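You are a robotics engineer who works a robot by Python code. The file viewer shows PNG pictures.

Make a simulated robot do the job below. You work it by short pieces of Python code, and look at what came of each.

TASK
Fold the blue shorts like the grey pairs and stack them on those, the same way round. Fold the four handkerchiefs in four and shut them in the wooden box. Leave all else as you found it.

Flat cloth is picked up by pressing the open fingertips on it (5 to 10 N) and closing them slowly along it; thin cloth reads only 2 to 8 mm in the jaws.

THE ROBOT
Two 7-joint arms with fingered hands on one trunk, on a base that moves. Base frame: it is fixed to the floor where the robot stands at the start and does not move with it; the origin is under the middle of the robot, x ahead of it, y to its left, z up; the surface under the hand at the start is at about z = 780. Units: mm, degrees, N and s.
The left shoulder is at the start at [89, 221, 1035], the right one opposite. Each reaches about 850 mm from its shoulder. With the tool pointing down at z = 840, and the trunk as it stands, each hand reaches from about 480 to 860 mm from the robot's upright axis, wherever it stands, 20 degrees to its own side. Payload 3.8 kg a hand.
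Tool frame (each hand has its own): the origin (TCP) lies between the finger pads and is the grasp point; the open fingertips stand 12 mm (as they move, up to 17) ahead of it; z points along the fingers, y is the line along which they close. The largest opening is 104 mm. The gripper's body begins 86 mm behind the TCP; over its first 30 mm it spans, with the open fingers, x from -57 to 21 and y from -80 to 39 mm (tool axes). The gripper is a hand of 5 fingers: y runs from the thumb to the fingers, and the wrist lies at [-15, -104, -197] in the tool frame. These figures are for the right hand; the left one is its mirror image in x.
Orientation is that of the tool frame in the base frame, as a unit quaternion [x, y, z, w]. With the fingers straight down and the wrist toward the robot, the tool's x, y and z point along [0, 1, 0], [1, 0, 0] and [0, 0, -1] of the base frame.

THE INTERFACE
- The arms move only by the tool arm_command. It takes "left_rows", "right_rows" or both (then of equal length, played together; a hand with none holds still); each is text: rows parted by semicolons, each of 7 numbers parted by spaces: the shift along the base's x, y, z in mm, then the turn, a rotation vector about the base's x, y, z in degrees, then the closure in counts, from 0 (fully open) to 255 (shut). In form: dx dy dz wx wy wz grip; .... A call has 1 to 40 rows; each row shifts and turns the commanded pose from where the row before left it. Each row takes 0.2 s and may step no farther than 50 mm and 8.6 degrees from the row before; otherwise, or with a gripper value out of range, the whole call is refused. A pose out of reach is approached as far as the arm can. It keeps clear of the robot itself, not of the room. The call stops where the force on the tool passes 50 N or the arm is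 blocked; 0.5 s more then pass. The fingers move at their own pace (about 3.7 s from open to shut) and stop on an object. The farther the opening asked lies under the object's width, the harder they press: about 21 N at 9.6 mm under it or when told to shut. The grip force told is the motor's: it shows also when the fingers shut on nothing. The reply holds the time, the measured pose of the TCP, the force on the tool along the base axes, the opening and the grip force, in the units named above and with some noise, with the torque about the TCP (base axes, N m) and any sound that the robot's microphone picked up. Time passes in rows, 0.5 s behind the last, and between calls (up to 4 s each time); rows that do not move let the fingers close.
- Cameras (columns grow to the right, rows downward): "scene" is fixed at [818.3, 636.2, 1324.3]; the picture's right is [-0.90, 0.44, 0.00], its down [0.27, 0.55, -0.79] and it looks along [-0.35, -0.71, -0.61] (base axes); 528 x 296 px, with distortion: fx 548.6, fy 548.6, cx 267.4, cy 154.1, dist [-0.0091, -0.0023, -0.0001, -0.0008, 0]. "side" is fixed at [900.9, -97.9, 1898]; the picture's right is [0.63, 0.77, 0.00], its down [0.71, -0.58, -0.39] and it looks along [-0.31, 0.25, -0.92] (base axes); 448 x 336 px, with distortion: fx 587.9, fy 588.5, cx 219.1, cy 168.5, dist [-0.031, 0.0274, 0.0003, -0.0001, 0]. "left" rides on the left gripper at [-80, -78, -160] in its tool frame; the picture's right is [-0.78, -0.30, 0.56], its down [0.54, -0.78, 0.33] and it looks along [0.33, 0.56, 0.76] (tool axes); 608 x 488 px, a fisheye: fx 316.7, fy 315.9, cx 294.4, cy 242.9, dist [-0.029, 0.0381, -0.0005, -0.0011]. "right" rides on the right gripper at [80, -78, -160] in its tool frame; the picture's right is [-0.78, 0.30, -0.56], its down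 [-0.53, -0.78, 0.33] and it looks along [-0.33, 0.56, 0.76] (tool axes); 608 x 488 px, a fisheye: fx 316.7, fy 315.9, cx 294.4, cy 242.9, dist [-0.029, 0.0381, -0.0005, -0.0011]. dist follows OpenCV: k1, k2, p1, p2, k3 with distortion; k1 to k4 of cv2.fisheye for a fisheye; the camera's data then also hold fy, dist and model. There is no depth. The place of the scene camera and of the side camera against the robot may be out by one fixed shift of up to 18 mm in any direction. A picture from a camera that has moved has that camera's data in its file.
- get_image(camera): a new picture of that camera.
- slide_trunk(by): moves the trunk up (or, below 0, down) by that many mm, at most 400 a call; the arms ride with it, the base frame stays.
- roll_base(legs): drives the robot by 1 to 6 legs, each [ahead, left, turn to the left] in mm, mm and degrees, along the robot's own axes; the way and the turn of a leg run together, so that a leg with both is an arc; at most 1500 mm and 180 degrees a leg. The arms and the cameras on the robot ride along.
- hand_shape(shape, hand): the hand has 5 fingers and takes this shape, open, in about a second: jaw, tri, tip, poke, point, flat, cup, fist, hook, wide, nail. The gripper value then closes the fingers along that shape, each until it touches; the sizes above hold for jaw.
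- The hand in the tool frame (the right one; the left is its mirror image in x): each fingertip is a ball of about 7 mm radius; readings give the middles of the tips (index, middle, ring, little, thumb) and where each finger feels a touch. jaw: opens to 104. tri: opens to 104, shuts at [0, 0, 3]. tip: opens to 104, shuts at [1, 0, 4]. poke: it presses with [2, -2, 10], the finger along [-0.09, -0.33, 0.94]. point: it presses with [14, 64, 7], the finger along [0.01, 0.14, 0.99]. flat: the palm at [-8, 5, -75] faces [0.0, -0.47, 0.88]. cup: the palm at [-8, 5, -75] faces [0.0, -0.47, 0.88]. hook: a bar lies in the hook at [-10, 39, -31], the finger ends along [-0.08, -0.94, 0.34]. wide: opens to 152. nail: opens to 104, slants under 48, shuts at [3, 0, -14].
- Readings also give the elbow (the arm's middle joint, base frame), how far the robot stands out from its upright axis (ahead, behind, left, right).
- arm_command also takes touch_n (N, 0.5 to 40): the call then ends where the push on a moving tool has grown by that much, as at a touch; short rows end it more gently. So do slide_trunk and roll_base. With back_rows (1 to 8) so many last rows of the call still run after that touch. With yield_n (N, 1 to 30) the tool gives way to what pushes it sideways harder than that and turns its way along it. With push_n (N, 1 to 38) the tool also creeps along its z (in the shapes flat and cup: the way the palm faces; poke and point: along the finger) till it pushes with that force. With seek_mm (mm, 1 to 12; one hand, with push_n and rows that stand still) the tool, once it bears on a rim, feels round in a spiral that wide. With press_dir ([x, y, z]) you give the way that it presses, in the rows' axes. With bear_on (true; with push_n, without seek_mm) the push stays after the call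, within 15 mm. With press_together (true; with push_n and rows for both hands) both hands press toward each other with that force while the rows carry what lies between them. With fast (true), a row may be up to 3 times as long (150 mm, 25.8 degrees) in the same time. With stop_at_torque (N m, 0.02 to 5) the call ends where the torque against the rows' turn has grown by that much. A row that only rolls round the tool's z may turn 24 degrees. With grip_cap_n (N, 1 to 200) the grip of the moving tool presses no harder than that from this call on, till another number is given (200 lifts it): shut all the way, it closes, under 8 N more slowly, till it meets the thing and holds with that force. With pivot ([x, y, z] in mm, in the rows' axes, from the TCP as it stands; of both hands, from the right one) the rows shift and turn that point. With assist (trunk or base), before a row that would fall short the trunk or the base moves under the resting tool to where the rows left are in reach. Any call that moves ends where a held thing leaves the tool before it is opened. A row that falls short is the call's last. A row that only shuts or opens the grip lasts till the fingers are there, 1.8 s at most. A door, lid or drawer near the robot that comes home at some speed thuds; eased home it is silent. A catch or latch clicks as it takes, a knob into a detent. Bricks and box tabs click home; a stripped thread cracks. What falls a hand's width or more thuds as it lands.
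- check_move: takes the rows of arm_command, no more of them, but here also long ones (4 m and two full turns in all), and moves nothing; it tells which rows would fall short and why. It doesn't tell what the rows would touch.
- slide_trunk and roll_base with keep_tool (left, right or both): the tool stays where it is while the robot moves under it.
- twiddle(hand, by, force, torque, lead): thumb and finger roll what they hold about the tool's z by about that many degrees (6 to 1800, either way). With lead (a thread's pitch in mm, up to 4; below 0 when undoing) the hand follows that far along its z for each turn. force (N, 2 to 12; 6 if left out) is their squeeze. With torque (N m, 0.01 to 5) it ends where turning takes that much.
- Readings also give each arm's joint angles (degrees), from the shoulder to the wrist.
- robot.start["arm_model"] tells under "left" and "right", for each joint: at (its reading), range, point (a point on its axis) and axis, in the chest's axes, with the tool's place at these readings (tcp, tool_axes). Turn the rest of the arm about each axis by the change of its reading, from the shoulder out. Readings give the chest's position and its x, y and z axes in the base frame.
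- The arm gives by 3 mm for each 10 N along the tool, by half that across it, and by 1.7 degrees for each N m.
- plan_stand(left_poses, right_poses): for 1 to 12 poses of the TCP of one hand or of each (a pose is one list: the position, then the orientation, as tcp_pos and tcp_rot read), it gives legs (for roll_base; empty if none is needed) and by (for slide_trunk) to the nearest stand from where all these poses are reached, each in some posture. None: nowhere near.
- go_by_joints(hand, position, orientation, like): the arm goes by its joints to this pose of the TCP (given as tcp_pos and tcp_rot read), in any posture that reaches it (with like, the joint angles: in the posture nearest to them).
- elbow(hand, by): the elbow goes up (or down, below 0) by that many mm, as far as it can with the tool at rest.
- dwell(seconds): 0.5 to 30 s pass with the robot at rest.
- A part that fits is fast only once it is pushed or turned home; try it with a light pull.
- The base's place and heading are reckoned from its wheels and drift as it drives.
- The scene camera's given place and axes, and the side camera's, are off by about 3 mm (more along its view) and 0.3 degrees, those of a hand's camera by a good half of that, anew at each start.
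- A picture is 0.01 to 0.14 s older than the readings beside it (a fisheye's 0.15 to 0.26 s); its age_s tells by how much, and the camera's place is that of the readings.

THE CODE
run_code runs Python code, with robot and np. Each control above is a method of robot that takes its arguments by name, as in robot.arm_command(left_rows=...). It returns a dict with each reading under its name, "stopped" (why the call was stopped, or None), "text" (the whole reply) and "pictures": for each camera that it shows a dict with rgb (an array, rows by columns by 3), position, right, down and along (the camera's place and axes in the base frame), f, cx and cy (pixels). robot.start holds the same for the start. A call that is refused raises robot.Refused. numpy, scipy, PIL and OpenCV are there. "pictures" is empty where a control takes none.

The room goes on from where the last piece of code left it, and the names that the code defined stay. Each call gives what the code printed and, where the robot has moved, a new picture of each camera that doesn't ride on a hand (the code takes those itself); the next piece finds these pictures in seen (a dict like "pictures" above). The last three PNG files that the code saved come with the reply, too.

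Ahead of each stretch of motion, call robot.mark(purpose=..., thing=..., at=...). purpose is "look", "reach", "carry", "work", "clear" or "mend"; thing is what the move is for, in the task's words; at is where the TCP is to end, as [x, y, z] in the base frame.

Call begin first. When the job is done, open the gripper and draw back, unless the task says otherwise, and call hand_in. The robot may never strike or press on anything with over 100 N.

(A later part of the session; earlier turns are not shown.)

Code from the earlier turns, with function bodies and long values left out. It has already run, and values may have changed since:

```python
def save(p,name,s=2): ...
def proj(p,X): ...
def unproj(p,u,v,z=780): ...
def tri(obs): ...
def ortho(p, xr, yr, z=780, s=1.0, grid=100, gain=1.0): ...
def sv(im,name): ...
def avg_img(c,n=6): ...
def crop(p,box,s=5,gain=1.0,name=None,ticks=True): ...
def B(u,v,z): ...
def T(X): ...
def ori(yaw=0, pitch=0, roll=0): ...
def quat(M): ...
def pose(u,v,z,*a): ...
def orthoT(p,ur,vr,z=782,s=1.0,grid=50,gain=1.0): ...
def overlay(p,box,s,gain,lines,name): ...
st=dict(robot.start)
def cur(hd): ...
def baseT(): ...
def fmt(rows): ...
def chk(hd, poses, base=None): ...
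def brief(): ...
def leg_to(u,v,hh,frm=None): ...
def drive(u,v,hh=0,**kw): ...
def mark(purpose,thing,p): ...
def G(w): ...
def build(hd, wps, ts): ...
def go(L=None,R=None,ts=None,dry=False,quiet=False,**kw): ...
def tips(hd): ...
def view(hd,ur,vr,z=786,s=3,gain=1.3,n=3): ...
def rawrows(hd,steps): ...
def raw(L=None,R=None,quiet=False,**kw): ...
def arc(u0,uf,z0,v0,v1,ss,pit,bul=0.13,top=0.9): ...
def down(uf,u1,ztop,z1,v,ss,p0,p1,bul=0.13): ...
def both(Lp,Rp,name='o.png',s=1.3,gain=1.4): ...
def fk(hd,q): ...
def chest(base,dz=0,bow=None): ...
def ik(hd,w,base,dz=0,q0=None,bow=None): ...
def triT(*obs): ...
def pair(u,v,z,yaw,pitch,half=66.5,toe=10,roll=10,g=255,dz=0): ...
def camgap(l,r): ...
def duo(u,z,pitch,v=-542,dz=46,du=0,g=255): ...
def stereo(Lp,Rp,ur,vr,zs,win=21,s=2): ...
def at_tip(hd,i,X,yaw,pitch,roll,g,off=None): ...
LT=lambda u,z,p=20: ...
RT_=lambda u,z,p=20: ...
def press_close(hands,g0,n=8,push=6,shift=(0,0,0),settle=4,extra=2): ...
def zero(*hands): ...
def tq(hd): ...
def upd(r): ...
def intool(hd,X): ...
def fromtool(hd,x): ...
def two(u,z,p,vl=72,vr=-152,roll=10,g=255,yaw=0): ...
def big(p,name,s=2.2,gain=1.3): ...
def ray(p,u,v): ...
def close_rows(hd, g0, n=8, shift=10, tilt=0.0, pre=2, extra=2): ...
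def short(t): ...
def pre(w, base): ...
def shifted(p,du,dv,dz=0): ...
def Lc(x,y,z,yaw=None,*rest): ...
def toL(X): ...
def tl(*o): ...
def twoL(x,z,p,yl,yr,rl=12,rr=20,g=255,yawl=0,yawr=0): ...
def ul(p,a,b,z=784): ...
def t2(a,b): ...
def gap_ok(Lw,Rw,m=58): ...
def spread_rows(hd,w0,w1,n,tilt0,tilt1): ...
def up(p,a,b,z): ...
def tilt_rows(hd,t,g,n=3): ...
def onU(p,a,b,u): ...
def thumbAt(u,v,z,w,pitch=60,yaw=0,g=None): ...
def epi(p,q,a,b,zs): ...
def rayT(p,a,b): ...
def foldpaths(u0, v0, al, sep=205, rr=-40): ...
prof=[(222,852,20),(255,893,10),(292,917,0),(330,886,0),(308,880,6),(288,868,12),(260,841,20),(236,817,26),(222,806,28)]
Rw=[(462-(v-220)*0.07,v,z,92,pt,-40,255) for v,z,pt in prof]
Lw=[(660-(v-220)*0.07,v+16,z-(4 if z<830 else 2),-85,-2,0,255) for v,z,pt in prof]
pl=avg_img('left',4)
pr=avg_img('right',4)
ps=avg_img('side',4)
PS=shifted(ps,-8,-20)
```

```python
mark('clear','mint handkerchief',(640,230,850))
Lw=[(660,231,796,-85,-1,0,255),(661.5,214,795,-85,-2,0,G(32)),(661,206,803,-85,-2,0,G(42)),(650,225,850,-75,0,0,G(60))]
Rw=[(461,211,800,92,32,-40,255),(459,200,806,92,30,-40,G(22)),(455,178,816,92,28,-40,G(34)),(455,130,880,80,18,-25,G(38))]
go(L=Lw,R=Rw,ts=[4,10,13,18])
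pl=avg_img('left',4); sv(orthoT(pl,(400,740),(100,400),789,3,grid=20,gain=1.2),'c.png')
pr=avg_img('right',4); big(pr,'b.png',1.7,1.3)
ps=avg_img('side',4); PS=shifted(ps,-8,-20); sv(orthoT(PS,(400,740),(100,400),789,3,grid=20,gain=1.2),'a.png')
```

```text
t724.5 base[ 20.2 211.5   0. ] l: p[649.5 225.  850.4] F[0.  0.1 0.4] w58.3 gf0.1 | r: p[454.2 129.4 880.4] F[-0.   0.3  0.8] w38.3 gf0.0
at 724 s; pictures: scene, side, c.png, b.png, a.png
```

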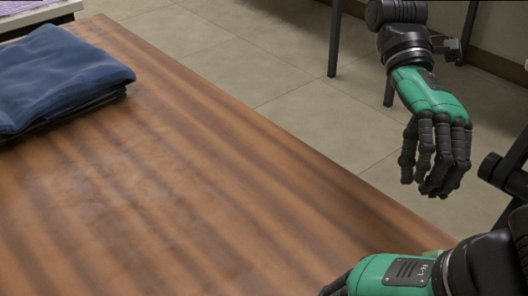

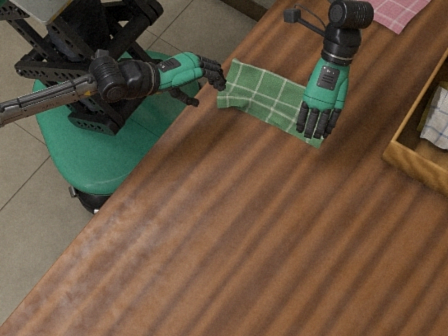

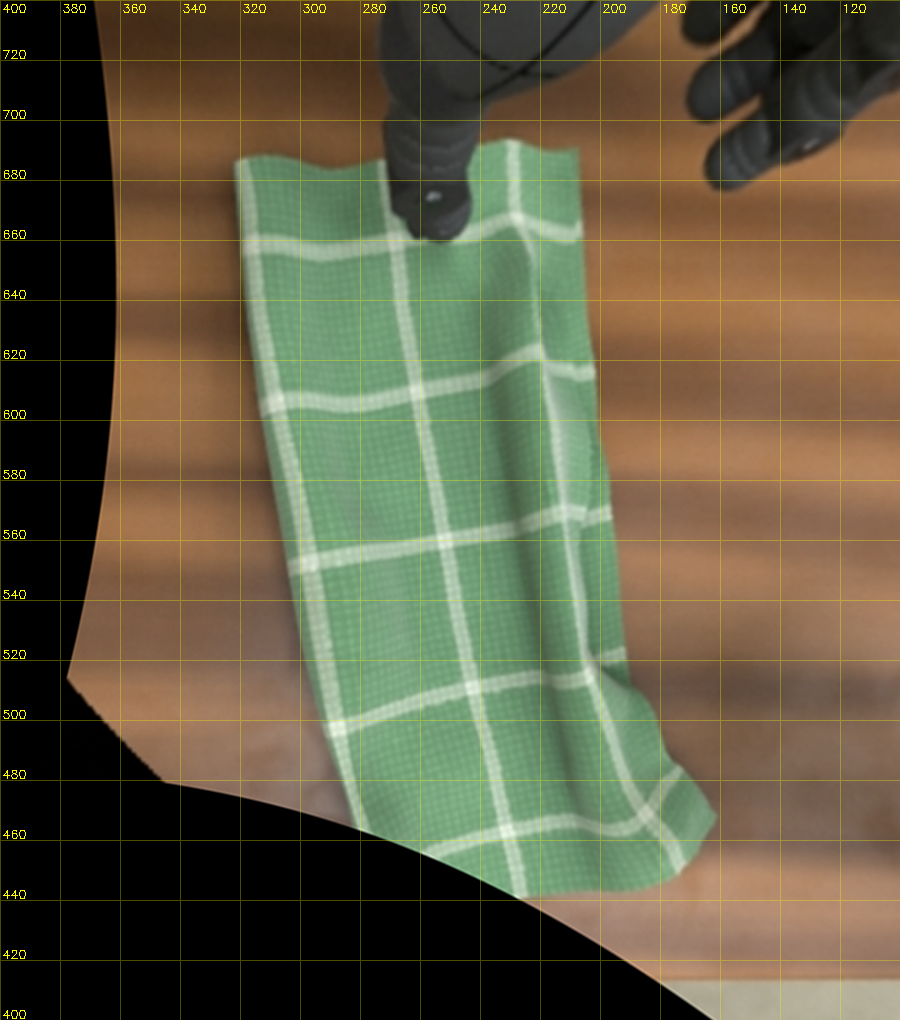

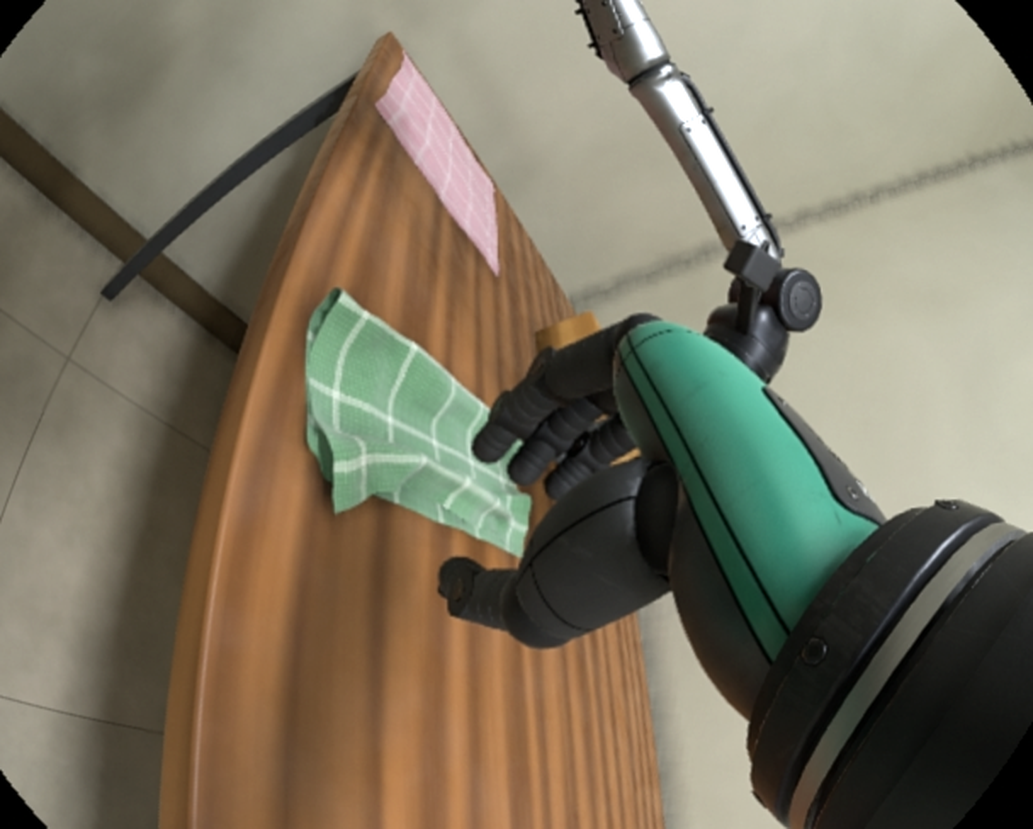

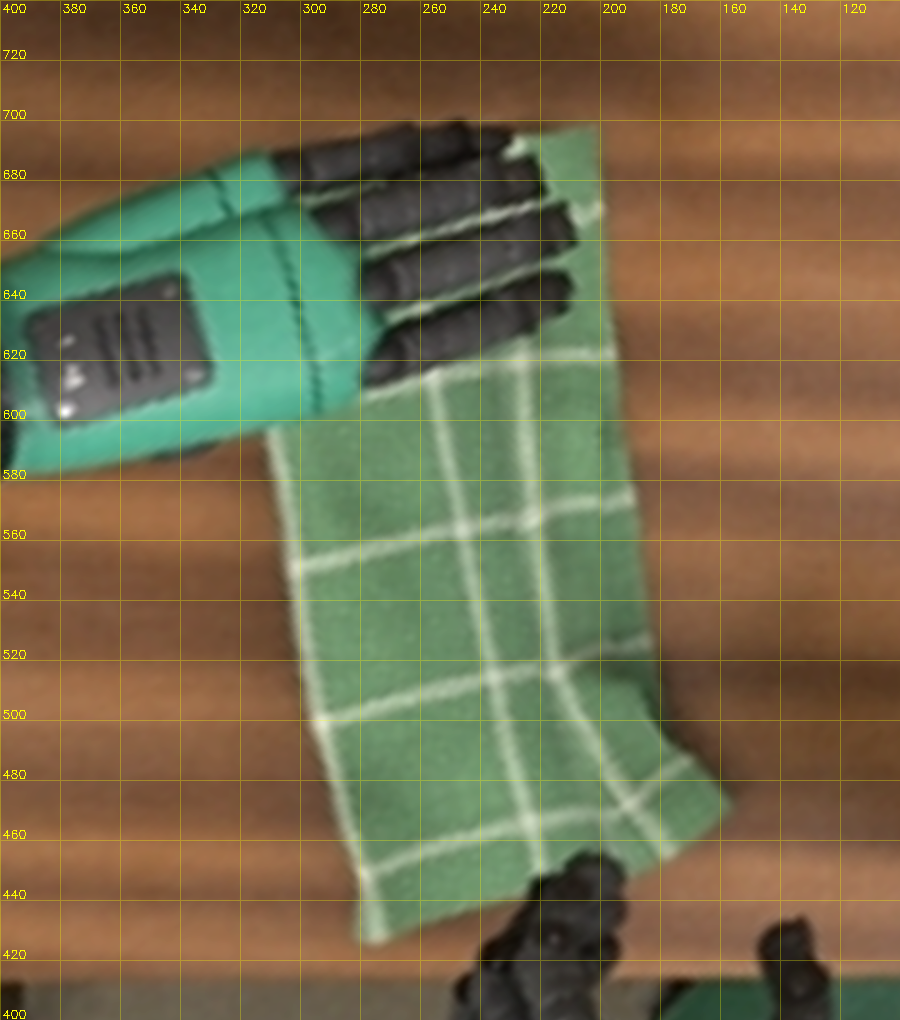

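```python
mark('reach','mint handkerchief',(560,254,792))
Lw=[(600,245,850,-30,0,0,G(85)),(560,254,825,5,0.6,0,G(96)),(560,254,800,10,0.6,0,G(96))]
Rw=[(480,20,925,55,8,0,G(38)),(495,-50,950,35,0,18,G(38)),(495,-70,955,30,0,22,G(38))]
print([round(camgap(l,r)) for l,r in zip(Lw,Rw)])
go(L=Lw,R=Rw,ts=[7,13,16],quiet=True); zero('left')
raw(L=[(0,0,0,G(96))]*5,push_n=6,press_dir=[0,0,-1]); print(tq('left'))
p,im=view('left',(400,720),(130,350),z=786,s=3,gain=1.2); sv(im,'c.png')
```

```text
[274, 289, 320]
t729.3 base[ 20.2 211.5   0. ] l: p[560.  253.3 792.7] F[-0.3  0.2  5. ] w96.7 gf0.1 | r: p[495.  -69.4 954.9] F[-0.3  0.6  0.5] w38.3 gf0.1  
Fz=-4.7 Fy=-0.2 bears at y=37 x=9 touch=None
at 729 s; pictures: scene, side, c.png
```

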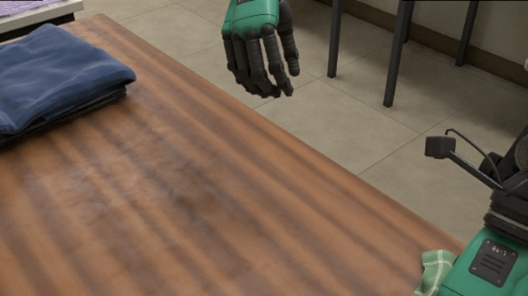

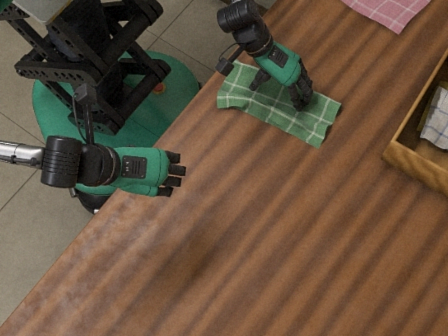

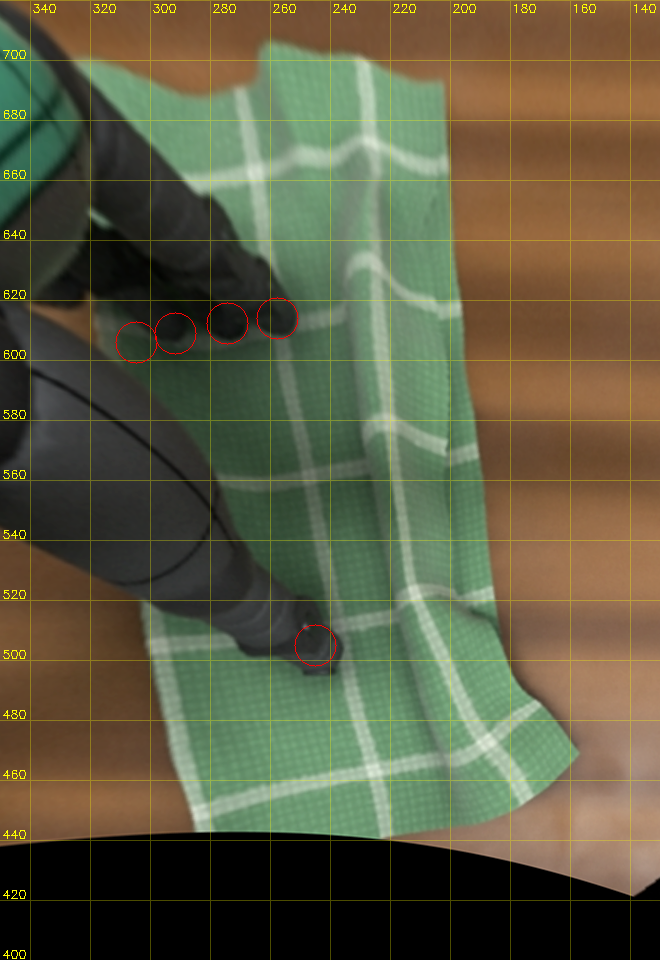

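```python
mark('work','mint handkerchief',(499,250,792))
z=cur('left')[0][2]
go(L=(499,250,z,-1,1.1,0,G(96)),ts=[8],push_n=6,press_dir=[0,0,-1],quiet=True); print(tq('left'))
p,im=view('left',(360,660),(130,350),z=786,s=3,gain=1.2); sv(im,'a.png')
mark('reach','mint handkerchief',thumbAt(365,238,724,80))
go(L=[(495,248,822,0,4,0,G(90)),(455,243,848,0,20,0,G(84)),(395,239,836,0,42,0,G(80)),(368,238,785,0,60,0,G(80))],ts=[2,5,9,14])
print(tips('left').round(1)); print(T(st['left_elbow']))
pl=avg_img('left',3); crop(pl,(220,150,520,400),3.4,1.4,'c.png')
pr=avg_img('right',4); crop(pr,(0,100,220,340),4,1.2,'b.png')
```

```text
Fz=-6.0 Fy=2.2 bears at y=-4 x=9 touch=None
t735.0 base[ 20.2 211.5   0. ] l: p[366.4 237.1 781.5] F[ 0.3  0.  -1.6] w81.8 gf0.0 | r: p[495.3 -69.6 954.6] F[-0.2  0.6  0.5] w38.3 gf0.0  
[[393.3 231.3 819.3]
 [394.1 247.5 819.9]
 [390.4 264.  823.4]
 [379.1 279.3 831.4]
 [344.6 237.5 738. ]]
[181.6 565.5 888.9]
at 735 s; pictures: scene, side, a.png, c.png, b.png
```

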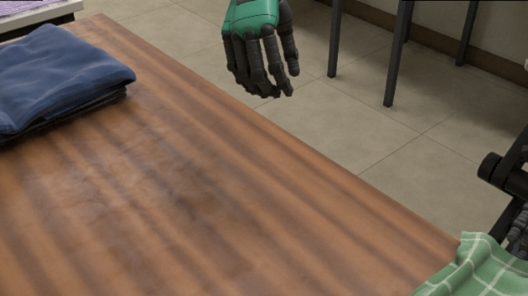

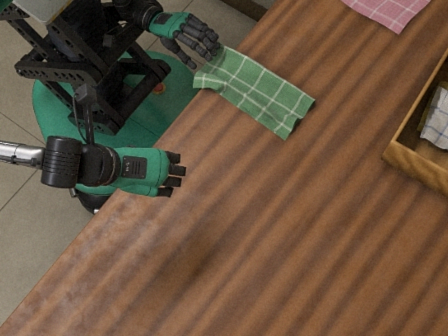

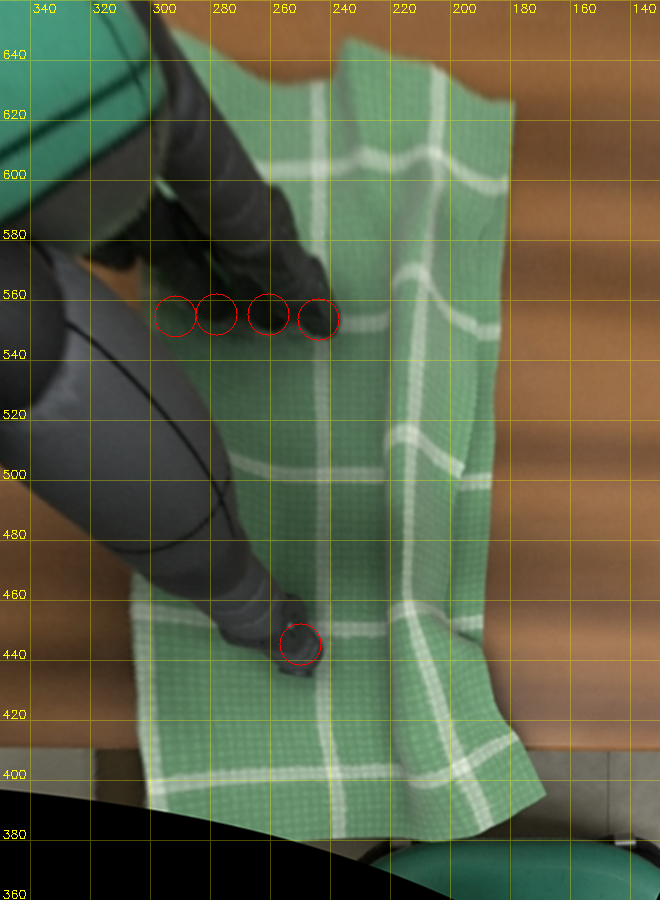

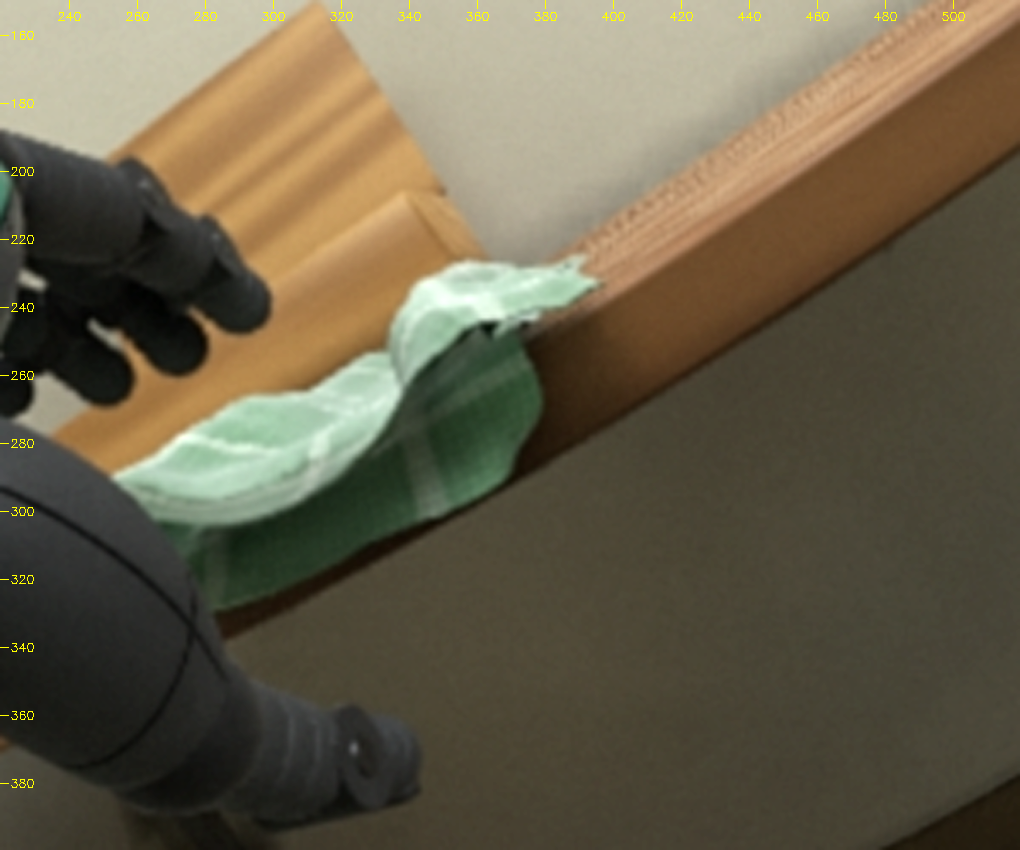

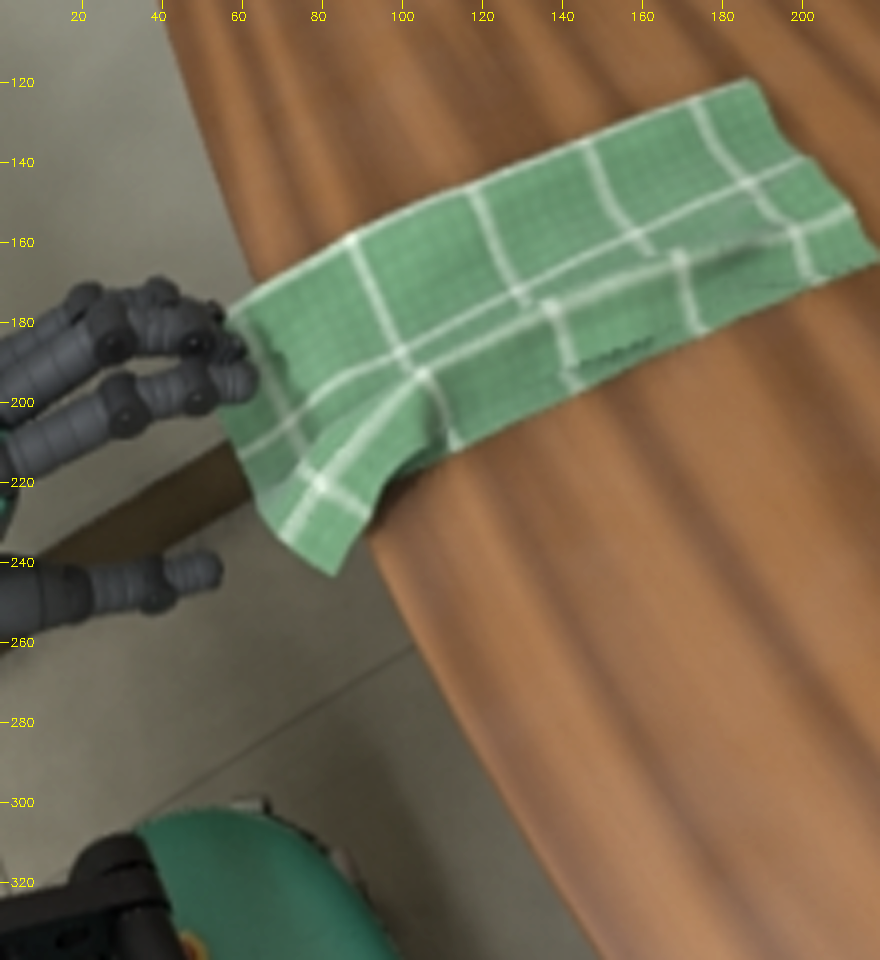

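```python
print('table',[onU(pl,a,b,411) for a,b in[(400,236),(400,274),(470,227)]])
for u in (385,395,403,410):
    print(u,'edge',[onU(pl,a,b,u) for a,b in[(283,329),(347,302),(371,289)]],'cross',onU(pl,341,275,u))
crop(pl,(260,220,400,340),7.5,2.2,'c.png'); print(T(pl['position']))
```

```text
table [array([411. , 168.1, 780.3]), array([411. , 182.4, 757.4]), array([411. , 122. , 758.2])]
385 edge [array([385. , 269.8, 769.2]), array([385. , 218.8, 763.9]), array([385. , 200.5, 763.3])] cross [385.  212.3 781.2]
395 edge [array([395. , 275.5, 767.9]), array([395. , 221.9, 762.3]), array([395. , 202.7, 761.6])] cross [395.  215.1 780.5]
403 edge [array([403. , 280. , 766.9]), array([403. , 224.3, 761. ]), array([403. , 204.4, 760.3])] cross [403.  217.3 780. ]
410 edge [array([410. , 284. , 765.9]), array([410. , 226.5, 759.9]), array([410. , 205.9, 759.2])] cross [410.  219.3 779.5]
[187.6 157.7 795.2]
at 735 s; pictures: c.png
```

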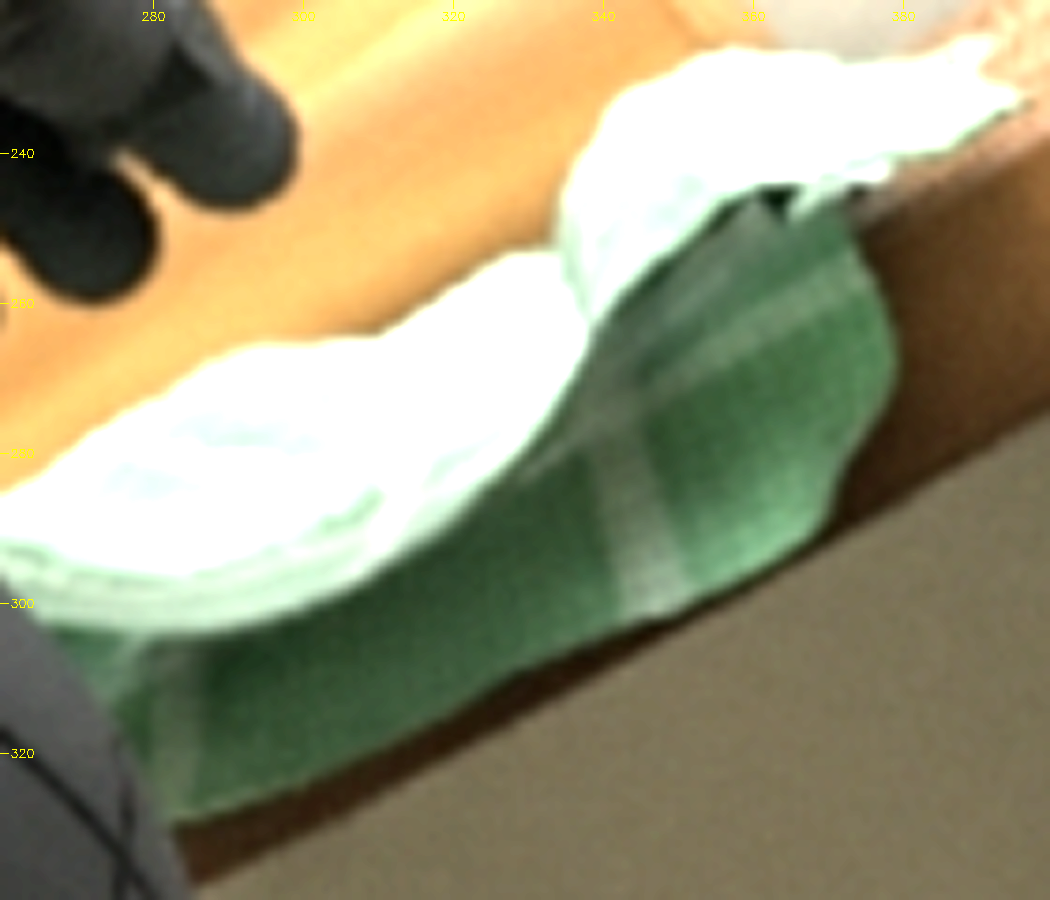

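```python
w=thumbAt(398,246,781,38)
mark('reach','mint handkerchief',w)
go(L=[thumbAt(385,245,744,72),thumbAt(398,246,752,64),thumbAt(398,246,767,52),w],ts=[4,6,9,12],touch_n=6)
print(tips('left').round(1))
pl2=avg_img('left',3); crop(pl2,(200,150,480,400),3.6,1.3,'c.png')
pr=avg_img('right',4); crop(pr,(0,140,200,300),4.5,1.2,'b.png')
```

```text
t738.7 base[ 20.2 211.5   0. ] l: p[409.7 246.4 805.5] F[ 0.   0.  -1.6] w38.6 gf0.1 | r: p[495.3 -69.5 954.8] F[-0.2  0.7  0.7] w38.3 gf0.1  
[[425.6 241.  825.4]
 [427.3 257.1 826.9]
 [424.  273.3 826.7]
 [413.7 289.2 834.3]
 [398.8 246.8 780.4]]
at 739 s; pictures: scene, side, c.png, b.png
```

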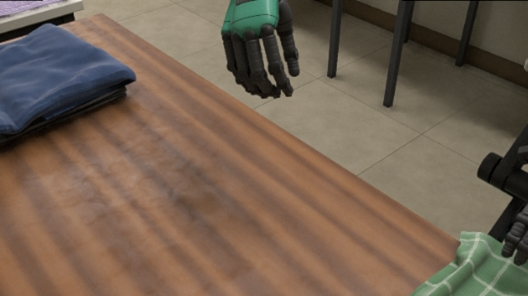

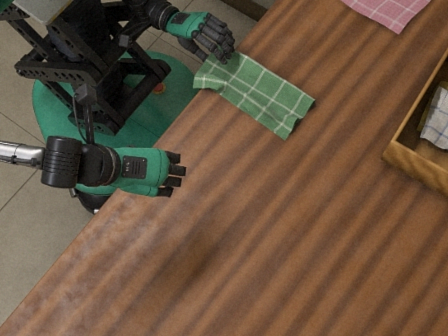

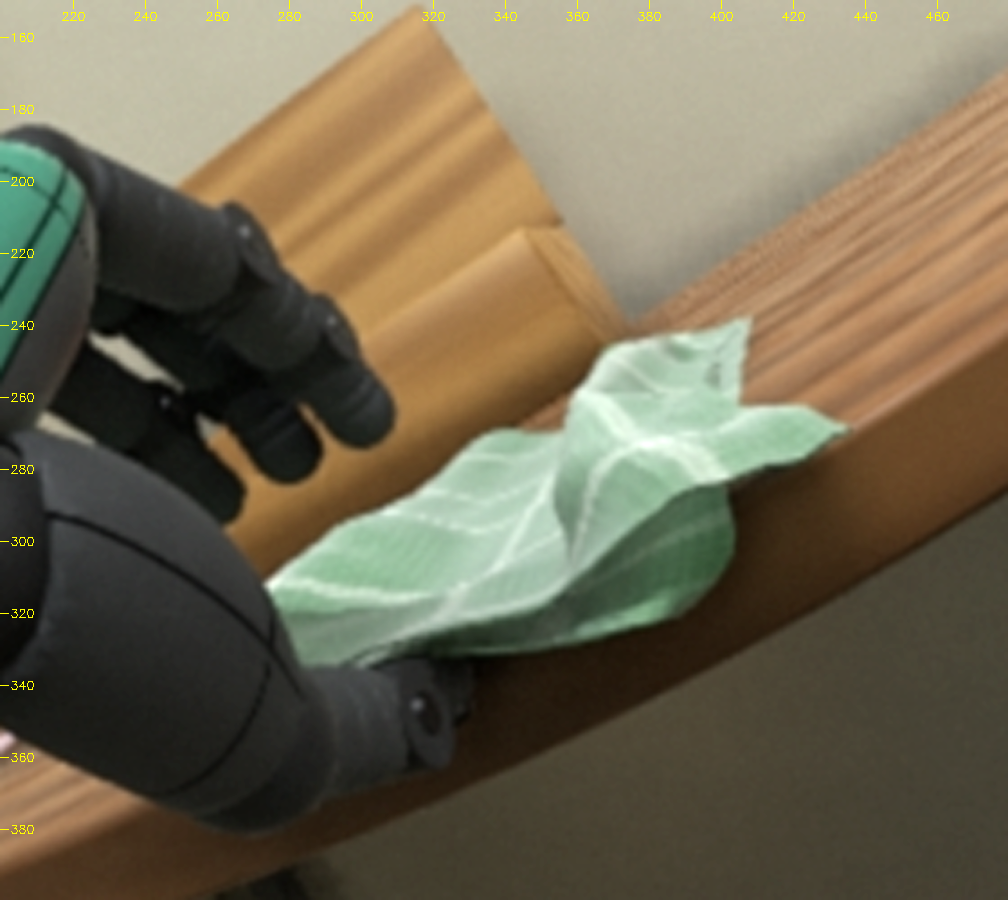

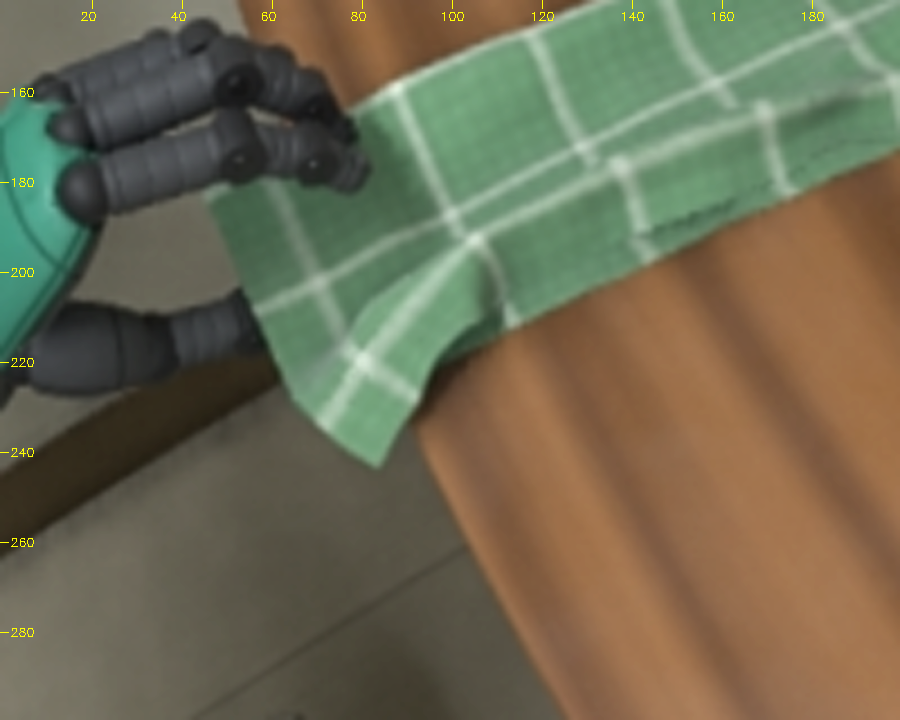

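```python
w=thumbAt(402,246,786,0,g=255)
mark('work','mint handkerchief',w)
go(L=[w,w],ts=[7,9])
mark('carry','mint handkerchief',(610,350,1135))
go(L=[(414,246,825,0,50,0,255),(445,246,875,0,30,0,255)],ts=[3,7])
pl2=avg_img('left',3); crop(pl2,(230,200,480,400),4,1.3,'c.png')
pr=avg_img('right',4); crop(pr,(0,80,240,280),4,1.2,'b.png')
```

```text
t741.1 base[ 20.2 211.5   0. ] l: p[403.5 246.3 793.7] F[ 0.1  0.1 -1.5] w0.0 gf21.1 | r: p[495.3 -69.5 954.6] F[-0.2  0.8  0.6] w38.3 gf0.1  
t743.4 base[ 20.2 211.5   0. ] l: p[445.1 246.5 874.9] F[ 0.3  0.7 -0.7] w0.0 gf21.0 | r: p[495.2 -69.5 954.6] F[-0.2  0.5  0.6] w38.3 gf0.1
at 744 s; pictures: scene, side, c.png, b.png
```

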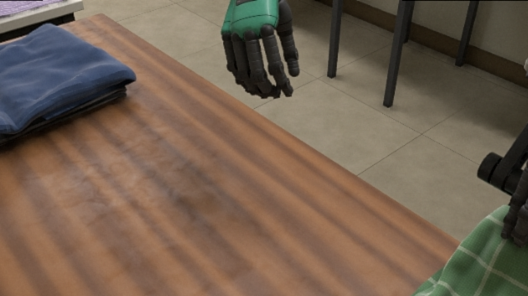

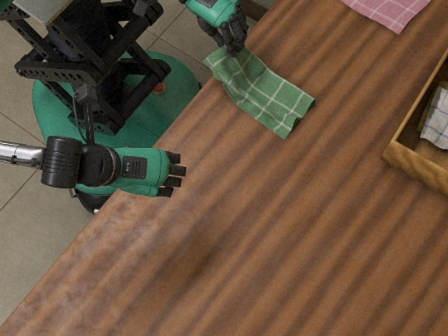

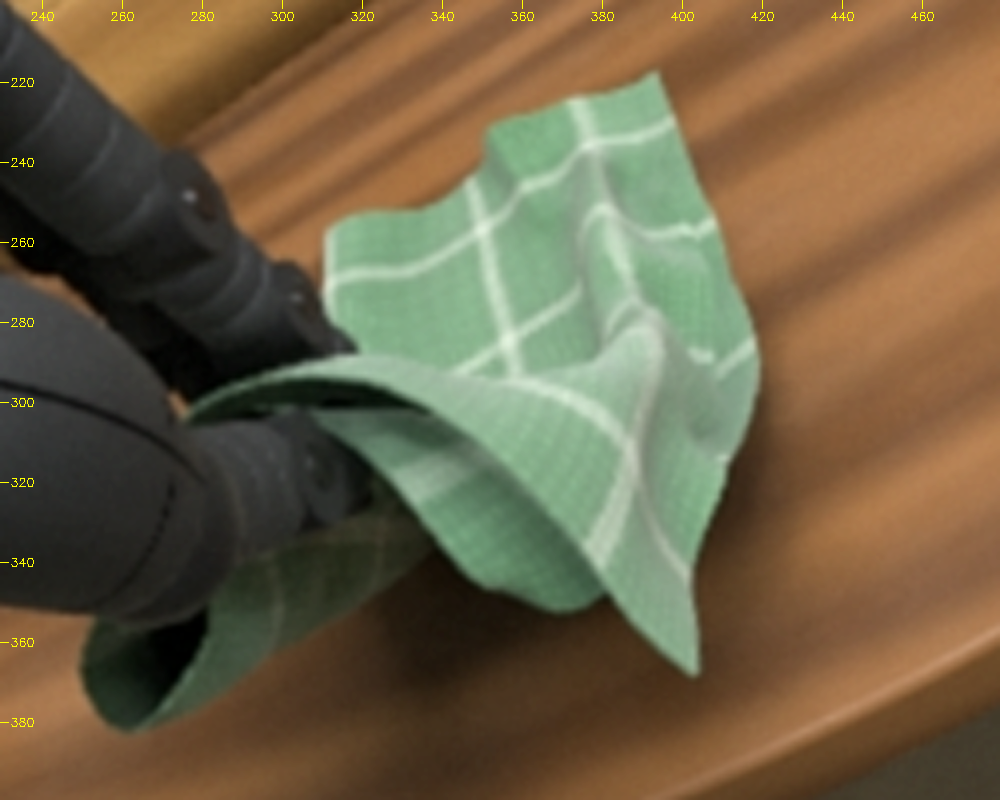

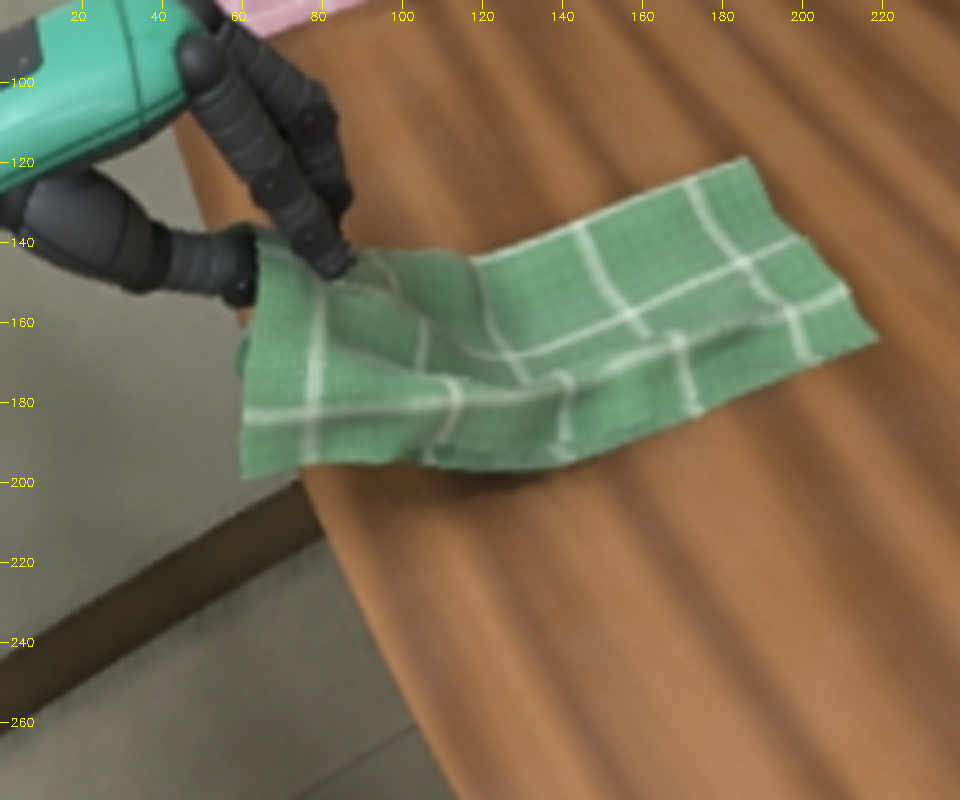

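```python
go(L=[(500,250,955,-3,12,0,255),(565,262,1050,-15,2,0,255),(612,350,1145,-45,0,0,255)],ts=[5,11,20])
pl2=avg_img('left',2); crop(pl2,(230,180,480,400),4,1.4,'a.png')
mark('carry','mint handkerchief',(895,335,1140))
drive(208,394,-30)
go(L=(895,335,1140,-93,0,0,255),ts=[9])
```

```text
t748.2 base[ 20.2 211.5   0. ] l: p[ 612.1  350.6 1145. ] F[-0.  -0.4 -0.3] w0.0 gf21.1 | r: p[495.4 -69.4 954.6] F[-0.2  0.4  0.6] w38.3 gf0.1  
t752.3 base[207.3 398.3 -30.3] l: p[ 792.1  228.5 1144. ] F[0.5 0.2 0.1] w0.0 gf20.8 | r: p[480.8 -76.7 954.5] F[0.3 0.7 0.5] w38.3 gf0.1  
t755.3 base[207.3 398.3 -30.3] l: p[ 894.4  335.2 1140.3] F[0.1 0.1 0. ] w0.0 gf21.1 | r: p[479.9 -77.  954.6] F[0.3 0.4 0.7] w38.3 gf0.0
at 756 s; pictures: scene, side, a.png
```

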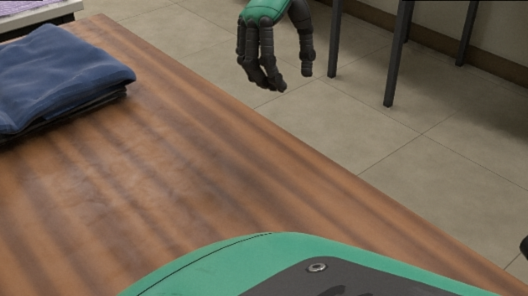

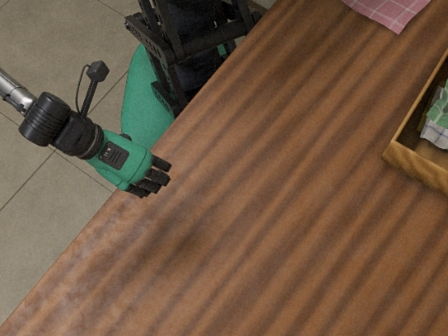

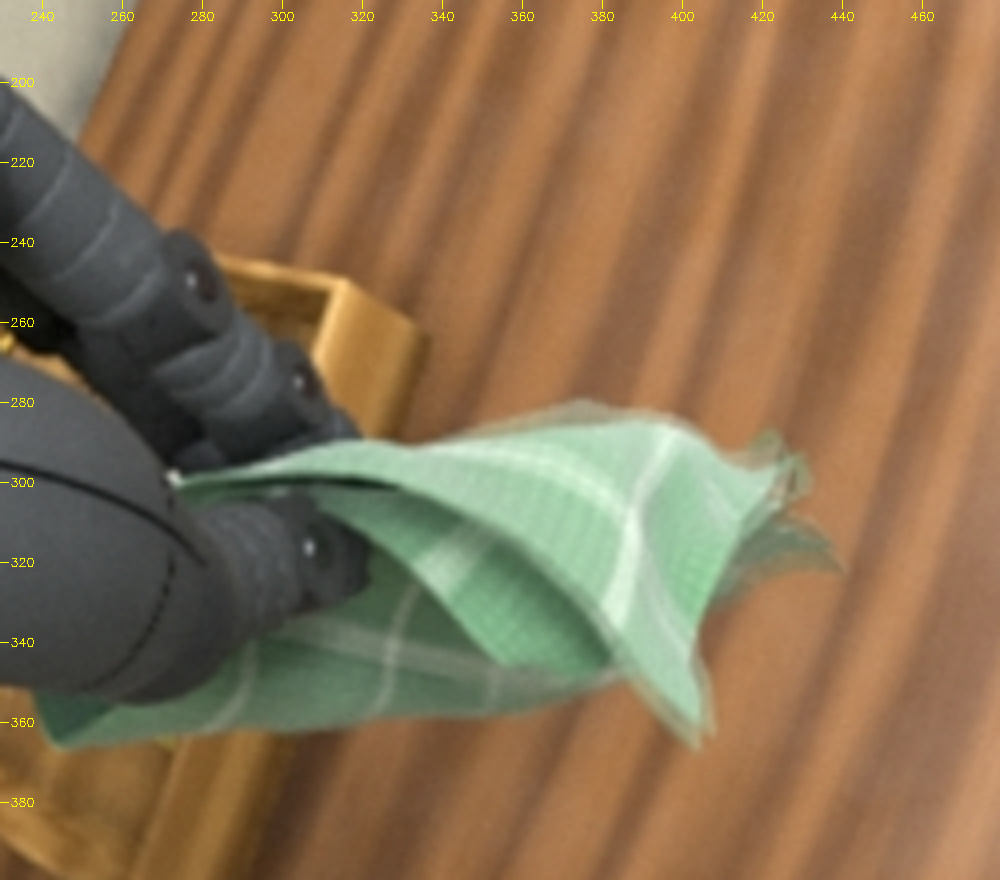

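```python
pl2=avg_img('left',4); big(pl2,'c.png',1.7,1.3); crop(pl2,(240,200,460,400),4.6,1.6,'a.png')
sv(orthoT(pl2,(780,1020),(220,580),864,2.8,grid=20,gain=1.3),'b.png'); print(T(pl2['position']))
```

```text
[ 816.6  415.5 1300.5]
at 757 s; pictures: c.png, a.png, b.png
```

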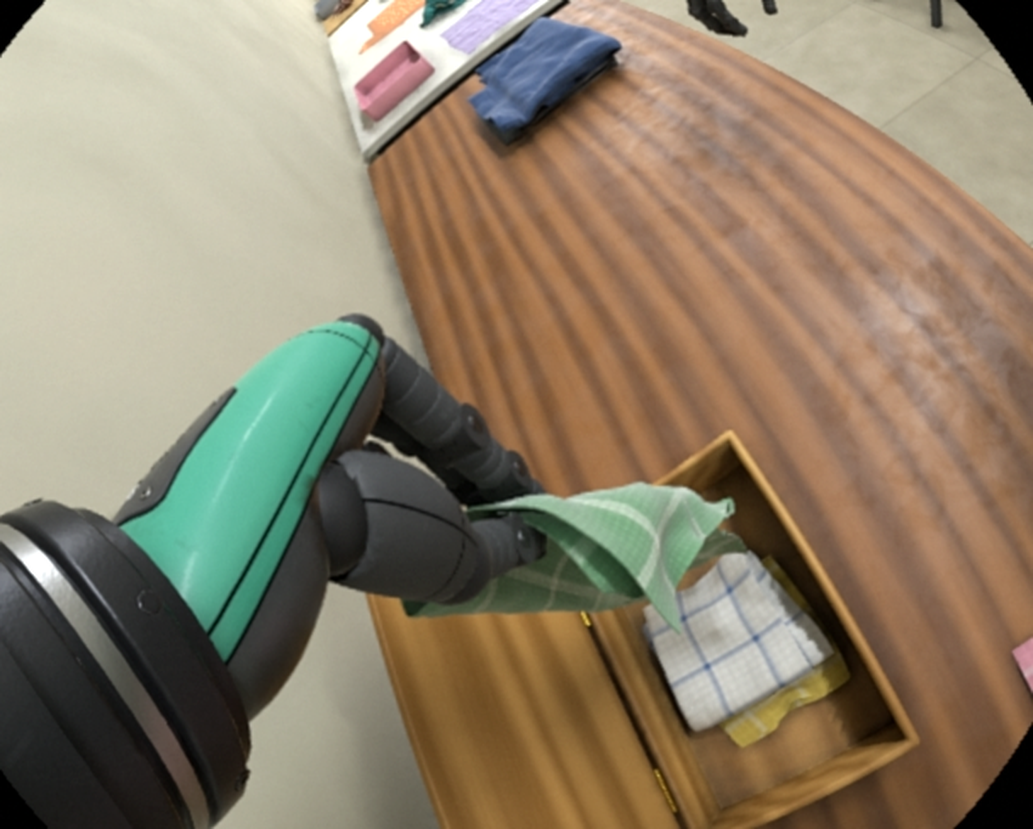

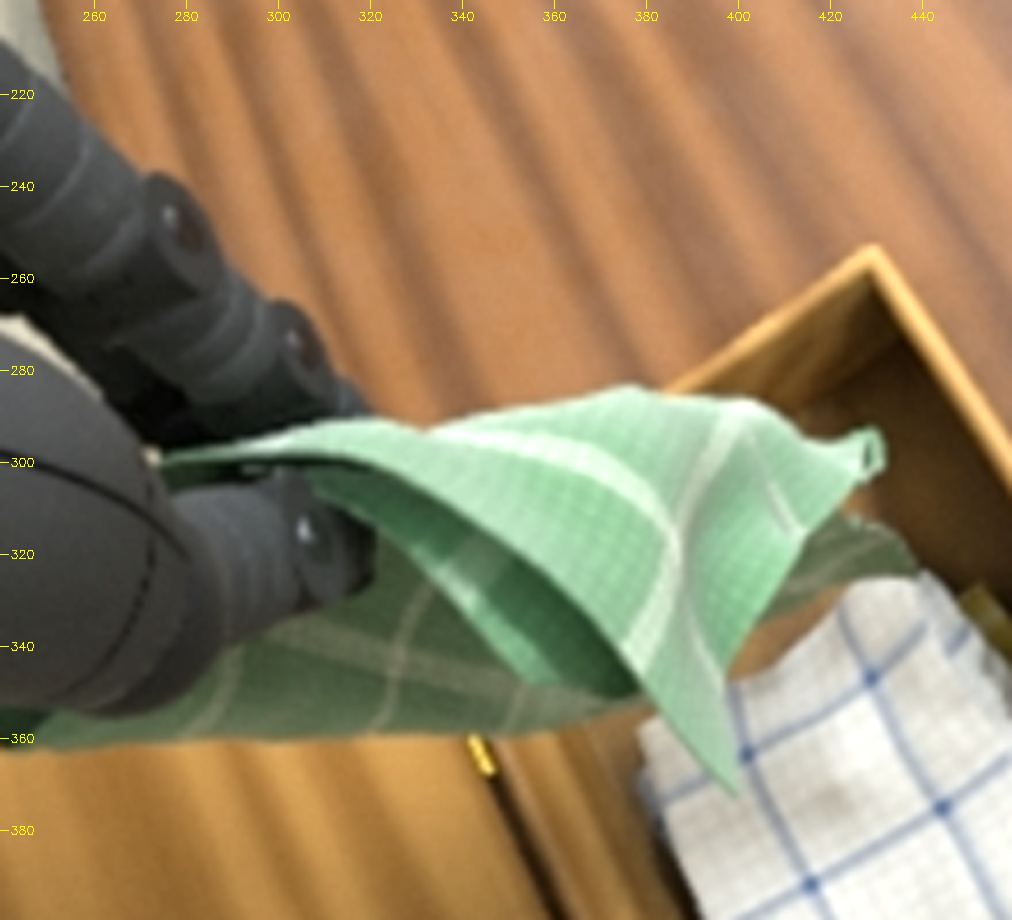

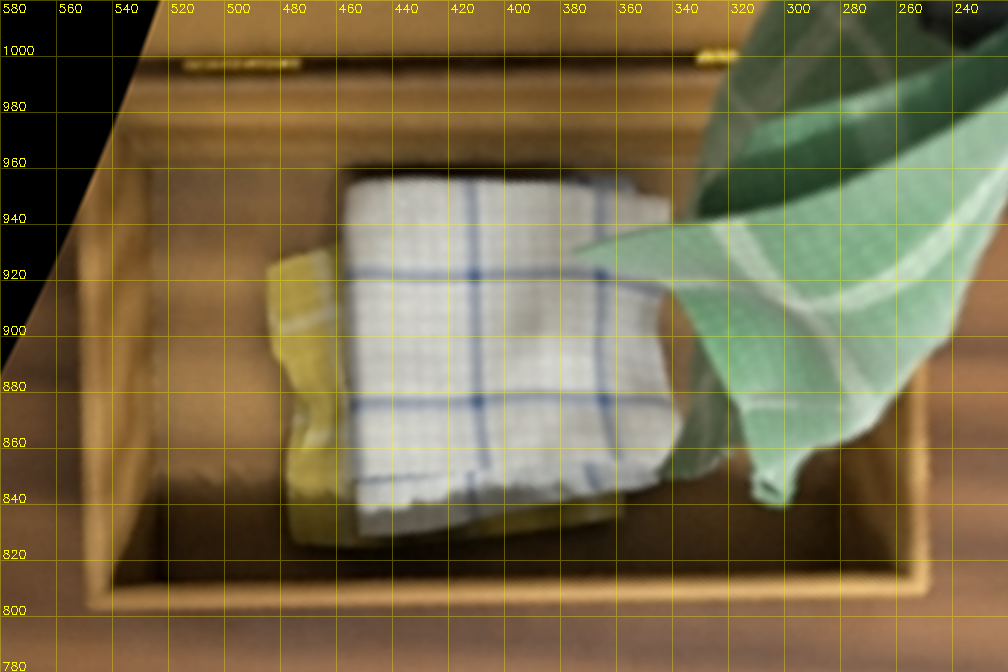

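```python
mark('work','mint handkerchief',(901,495,924))
go(L=[(897,316,1064,-94,0,0,255),(897,334,1041,-94,0,0,255),(897,372,1027,-94,-2,0,255),(899,420,996,-93,-4,0,255),(900,467,956,-93,-7,0,255),(901,494,924,-92,-10,0,255)],ts=[6,9,12,16,20,24])
pl2=avg_img('left',4); big(pl2,'c.png',1.7,1.3)
sv(orthoT(pl2,(800,1000),(260,560),822,3.3,grid=20,gain=1.3),'b.png')
ps=avg_img('side',4); sv(orthoT(shifted(ps,-8,-26),(800,1000),(260,560),822,3.3,grid=20,gain=1.3),'a.png')
```

```text
t762.3 base[207.3 398.3 -30.3] l: p[900.5 493.6 923.7] F[ 0.9 -0.2  0.4] w0.0 gf20.9 | r: p[480.  -76.9 954.6] F[0.2 0.7 0.7] w38.3 gf0.1
at 762 s; pictures: scene, side, c.png, b.png, a.png
```

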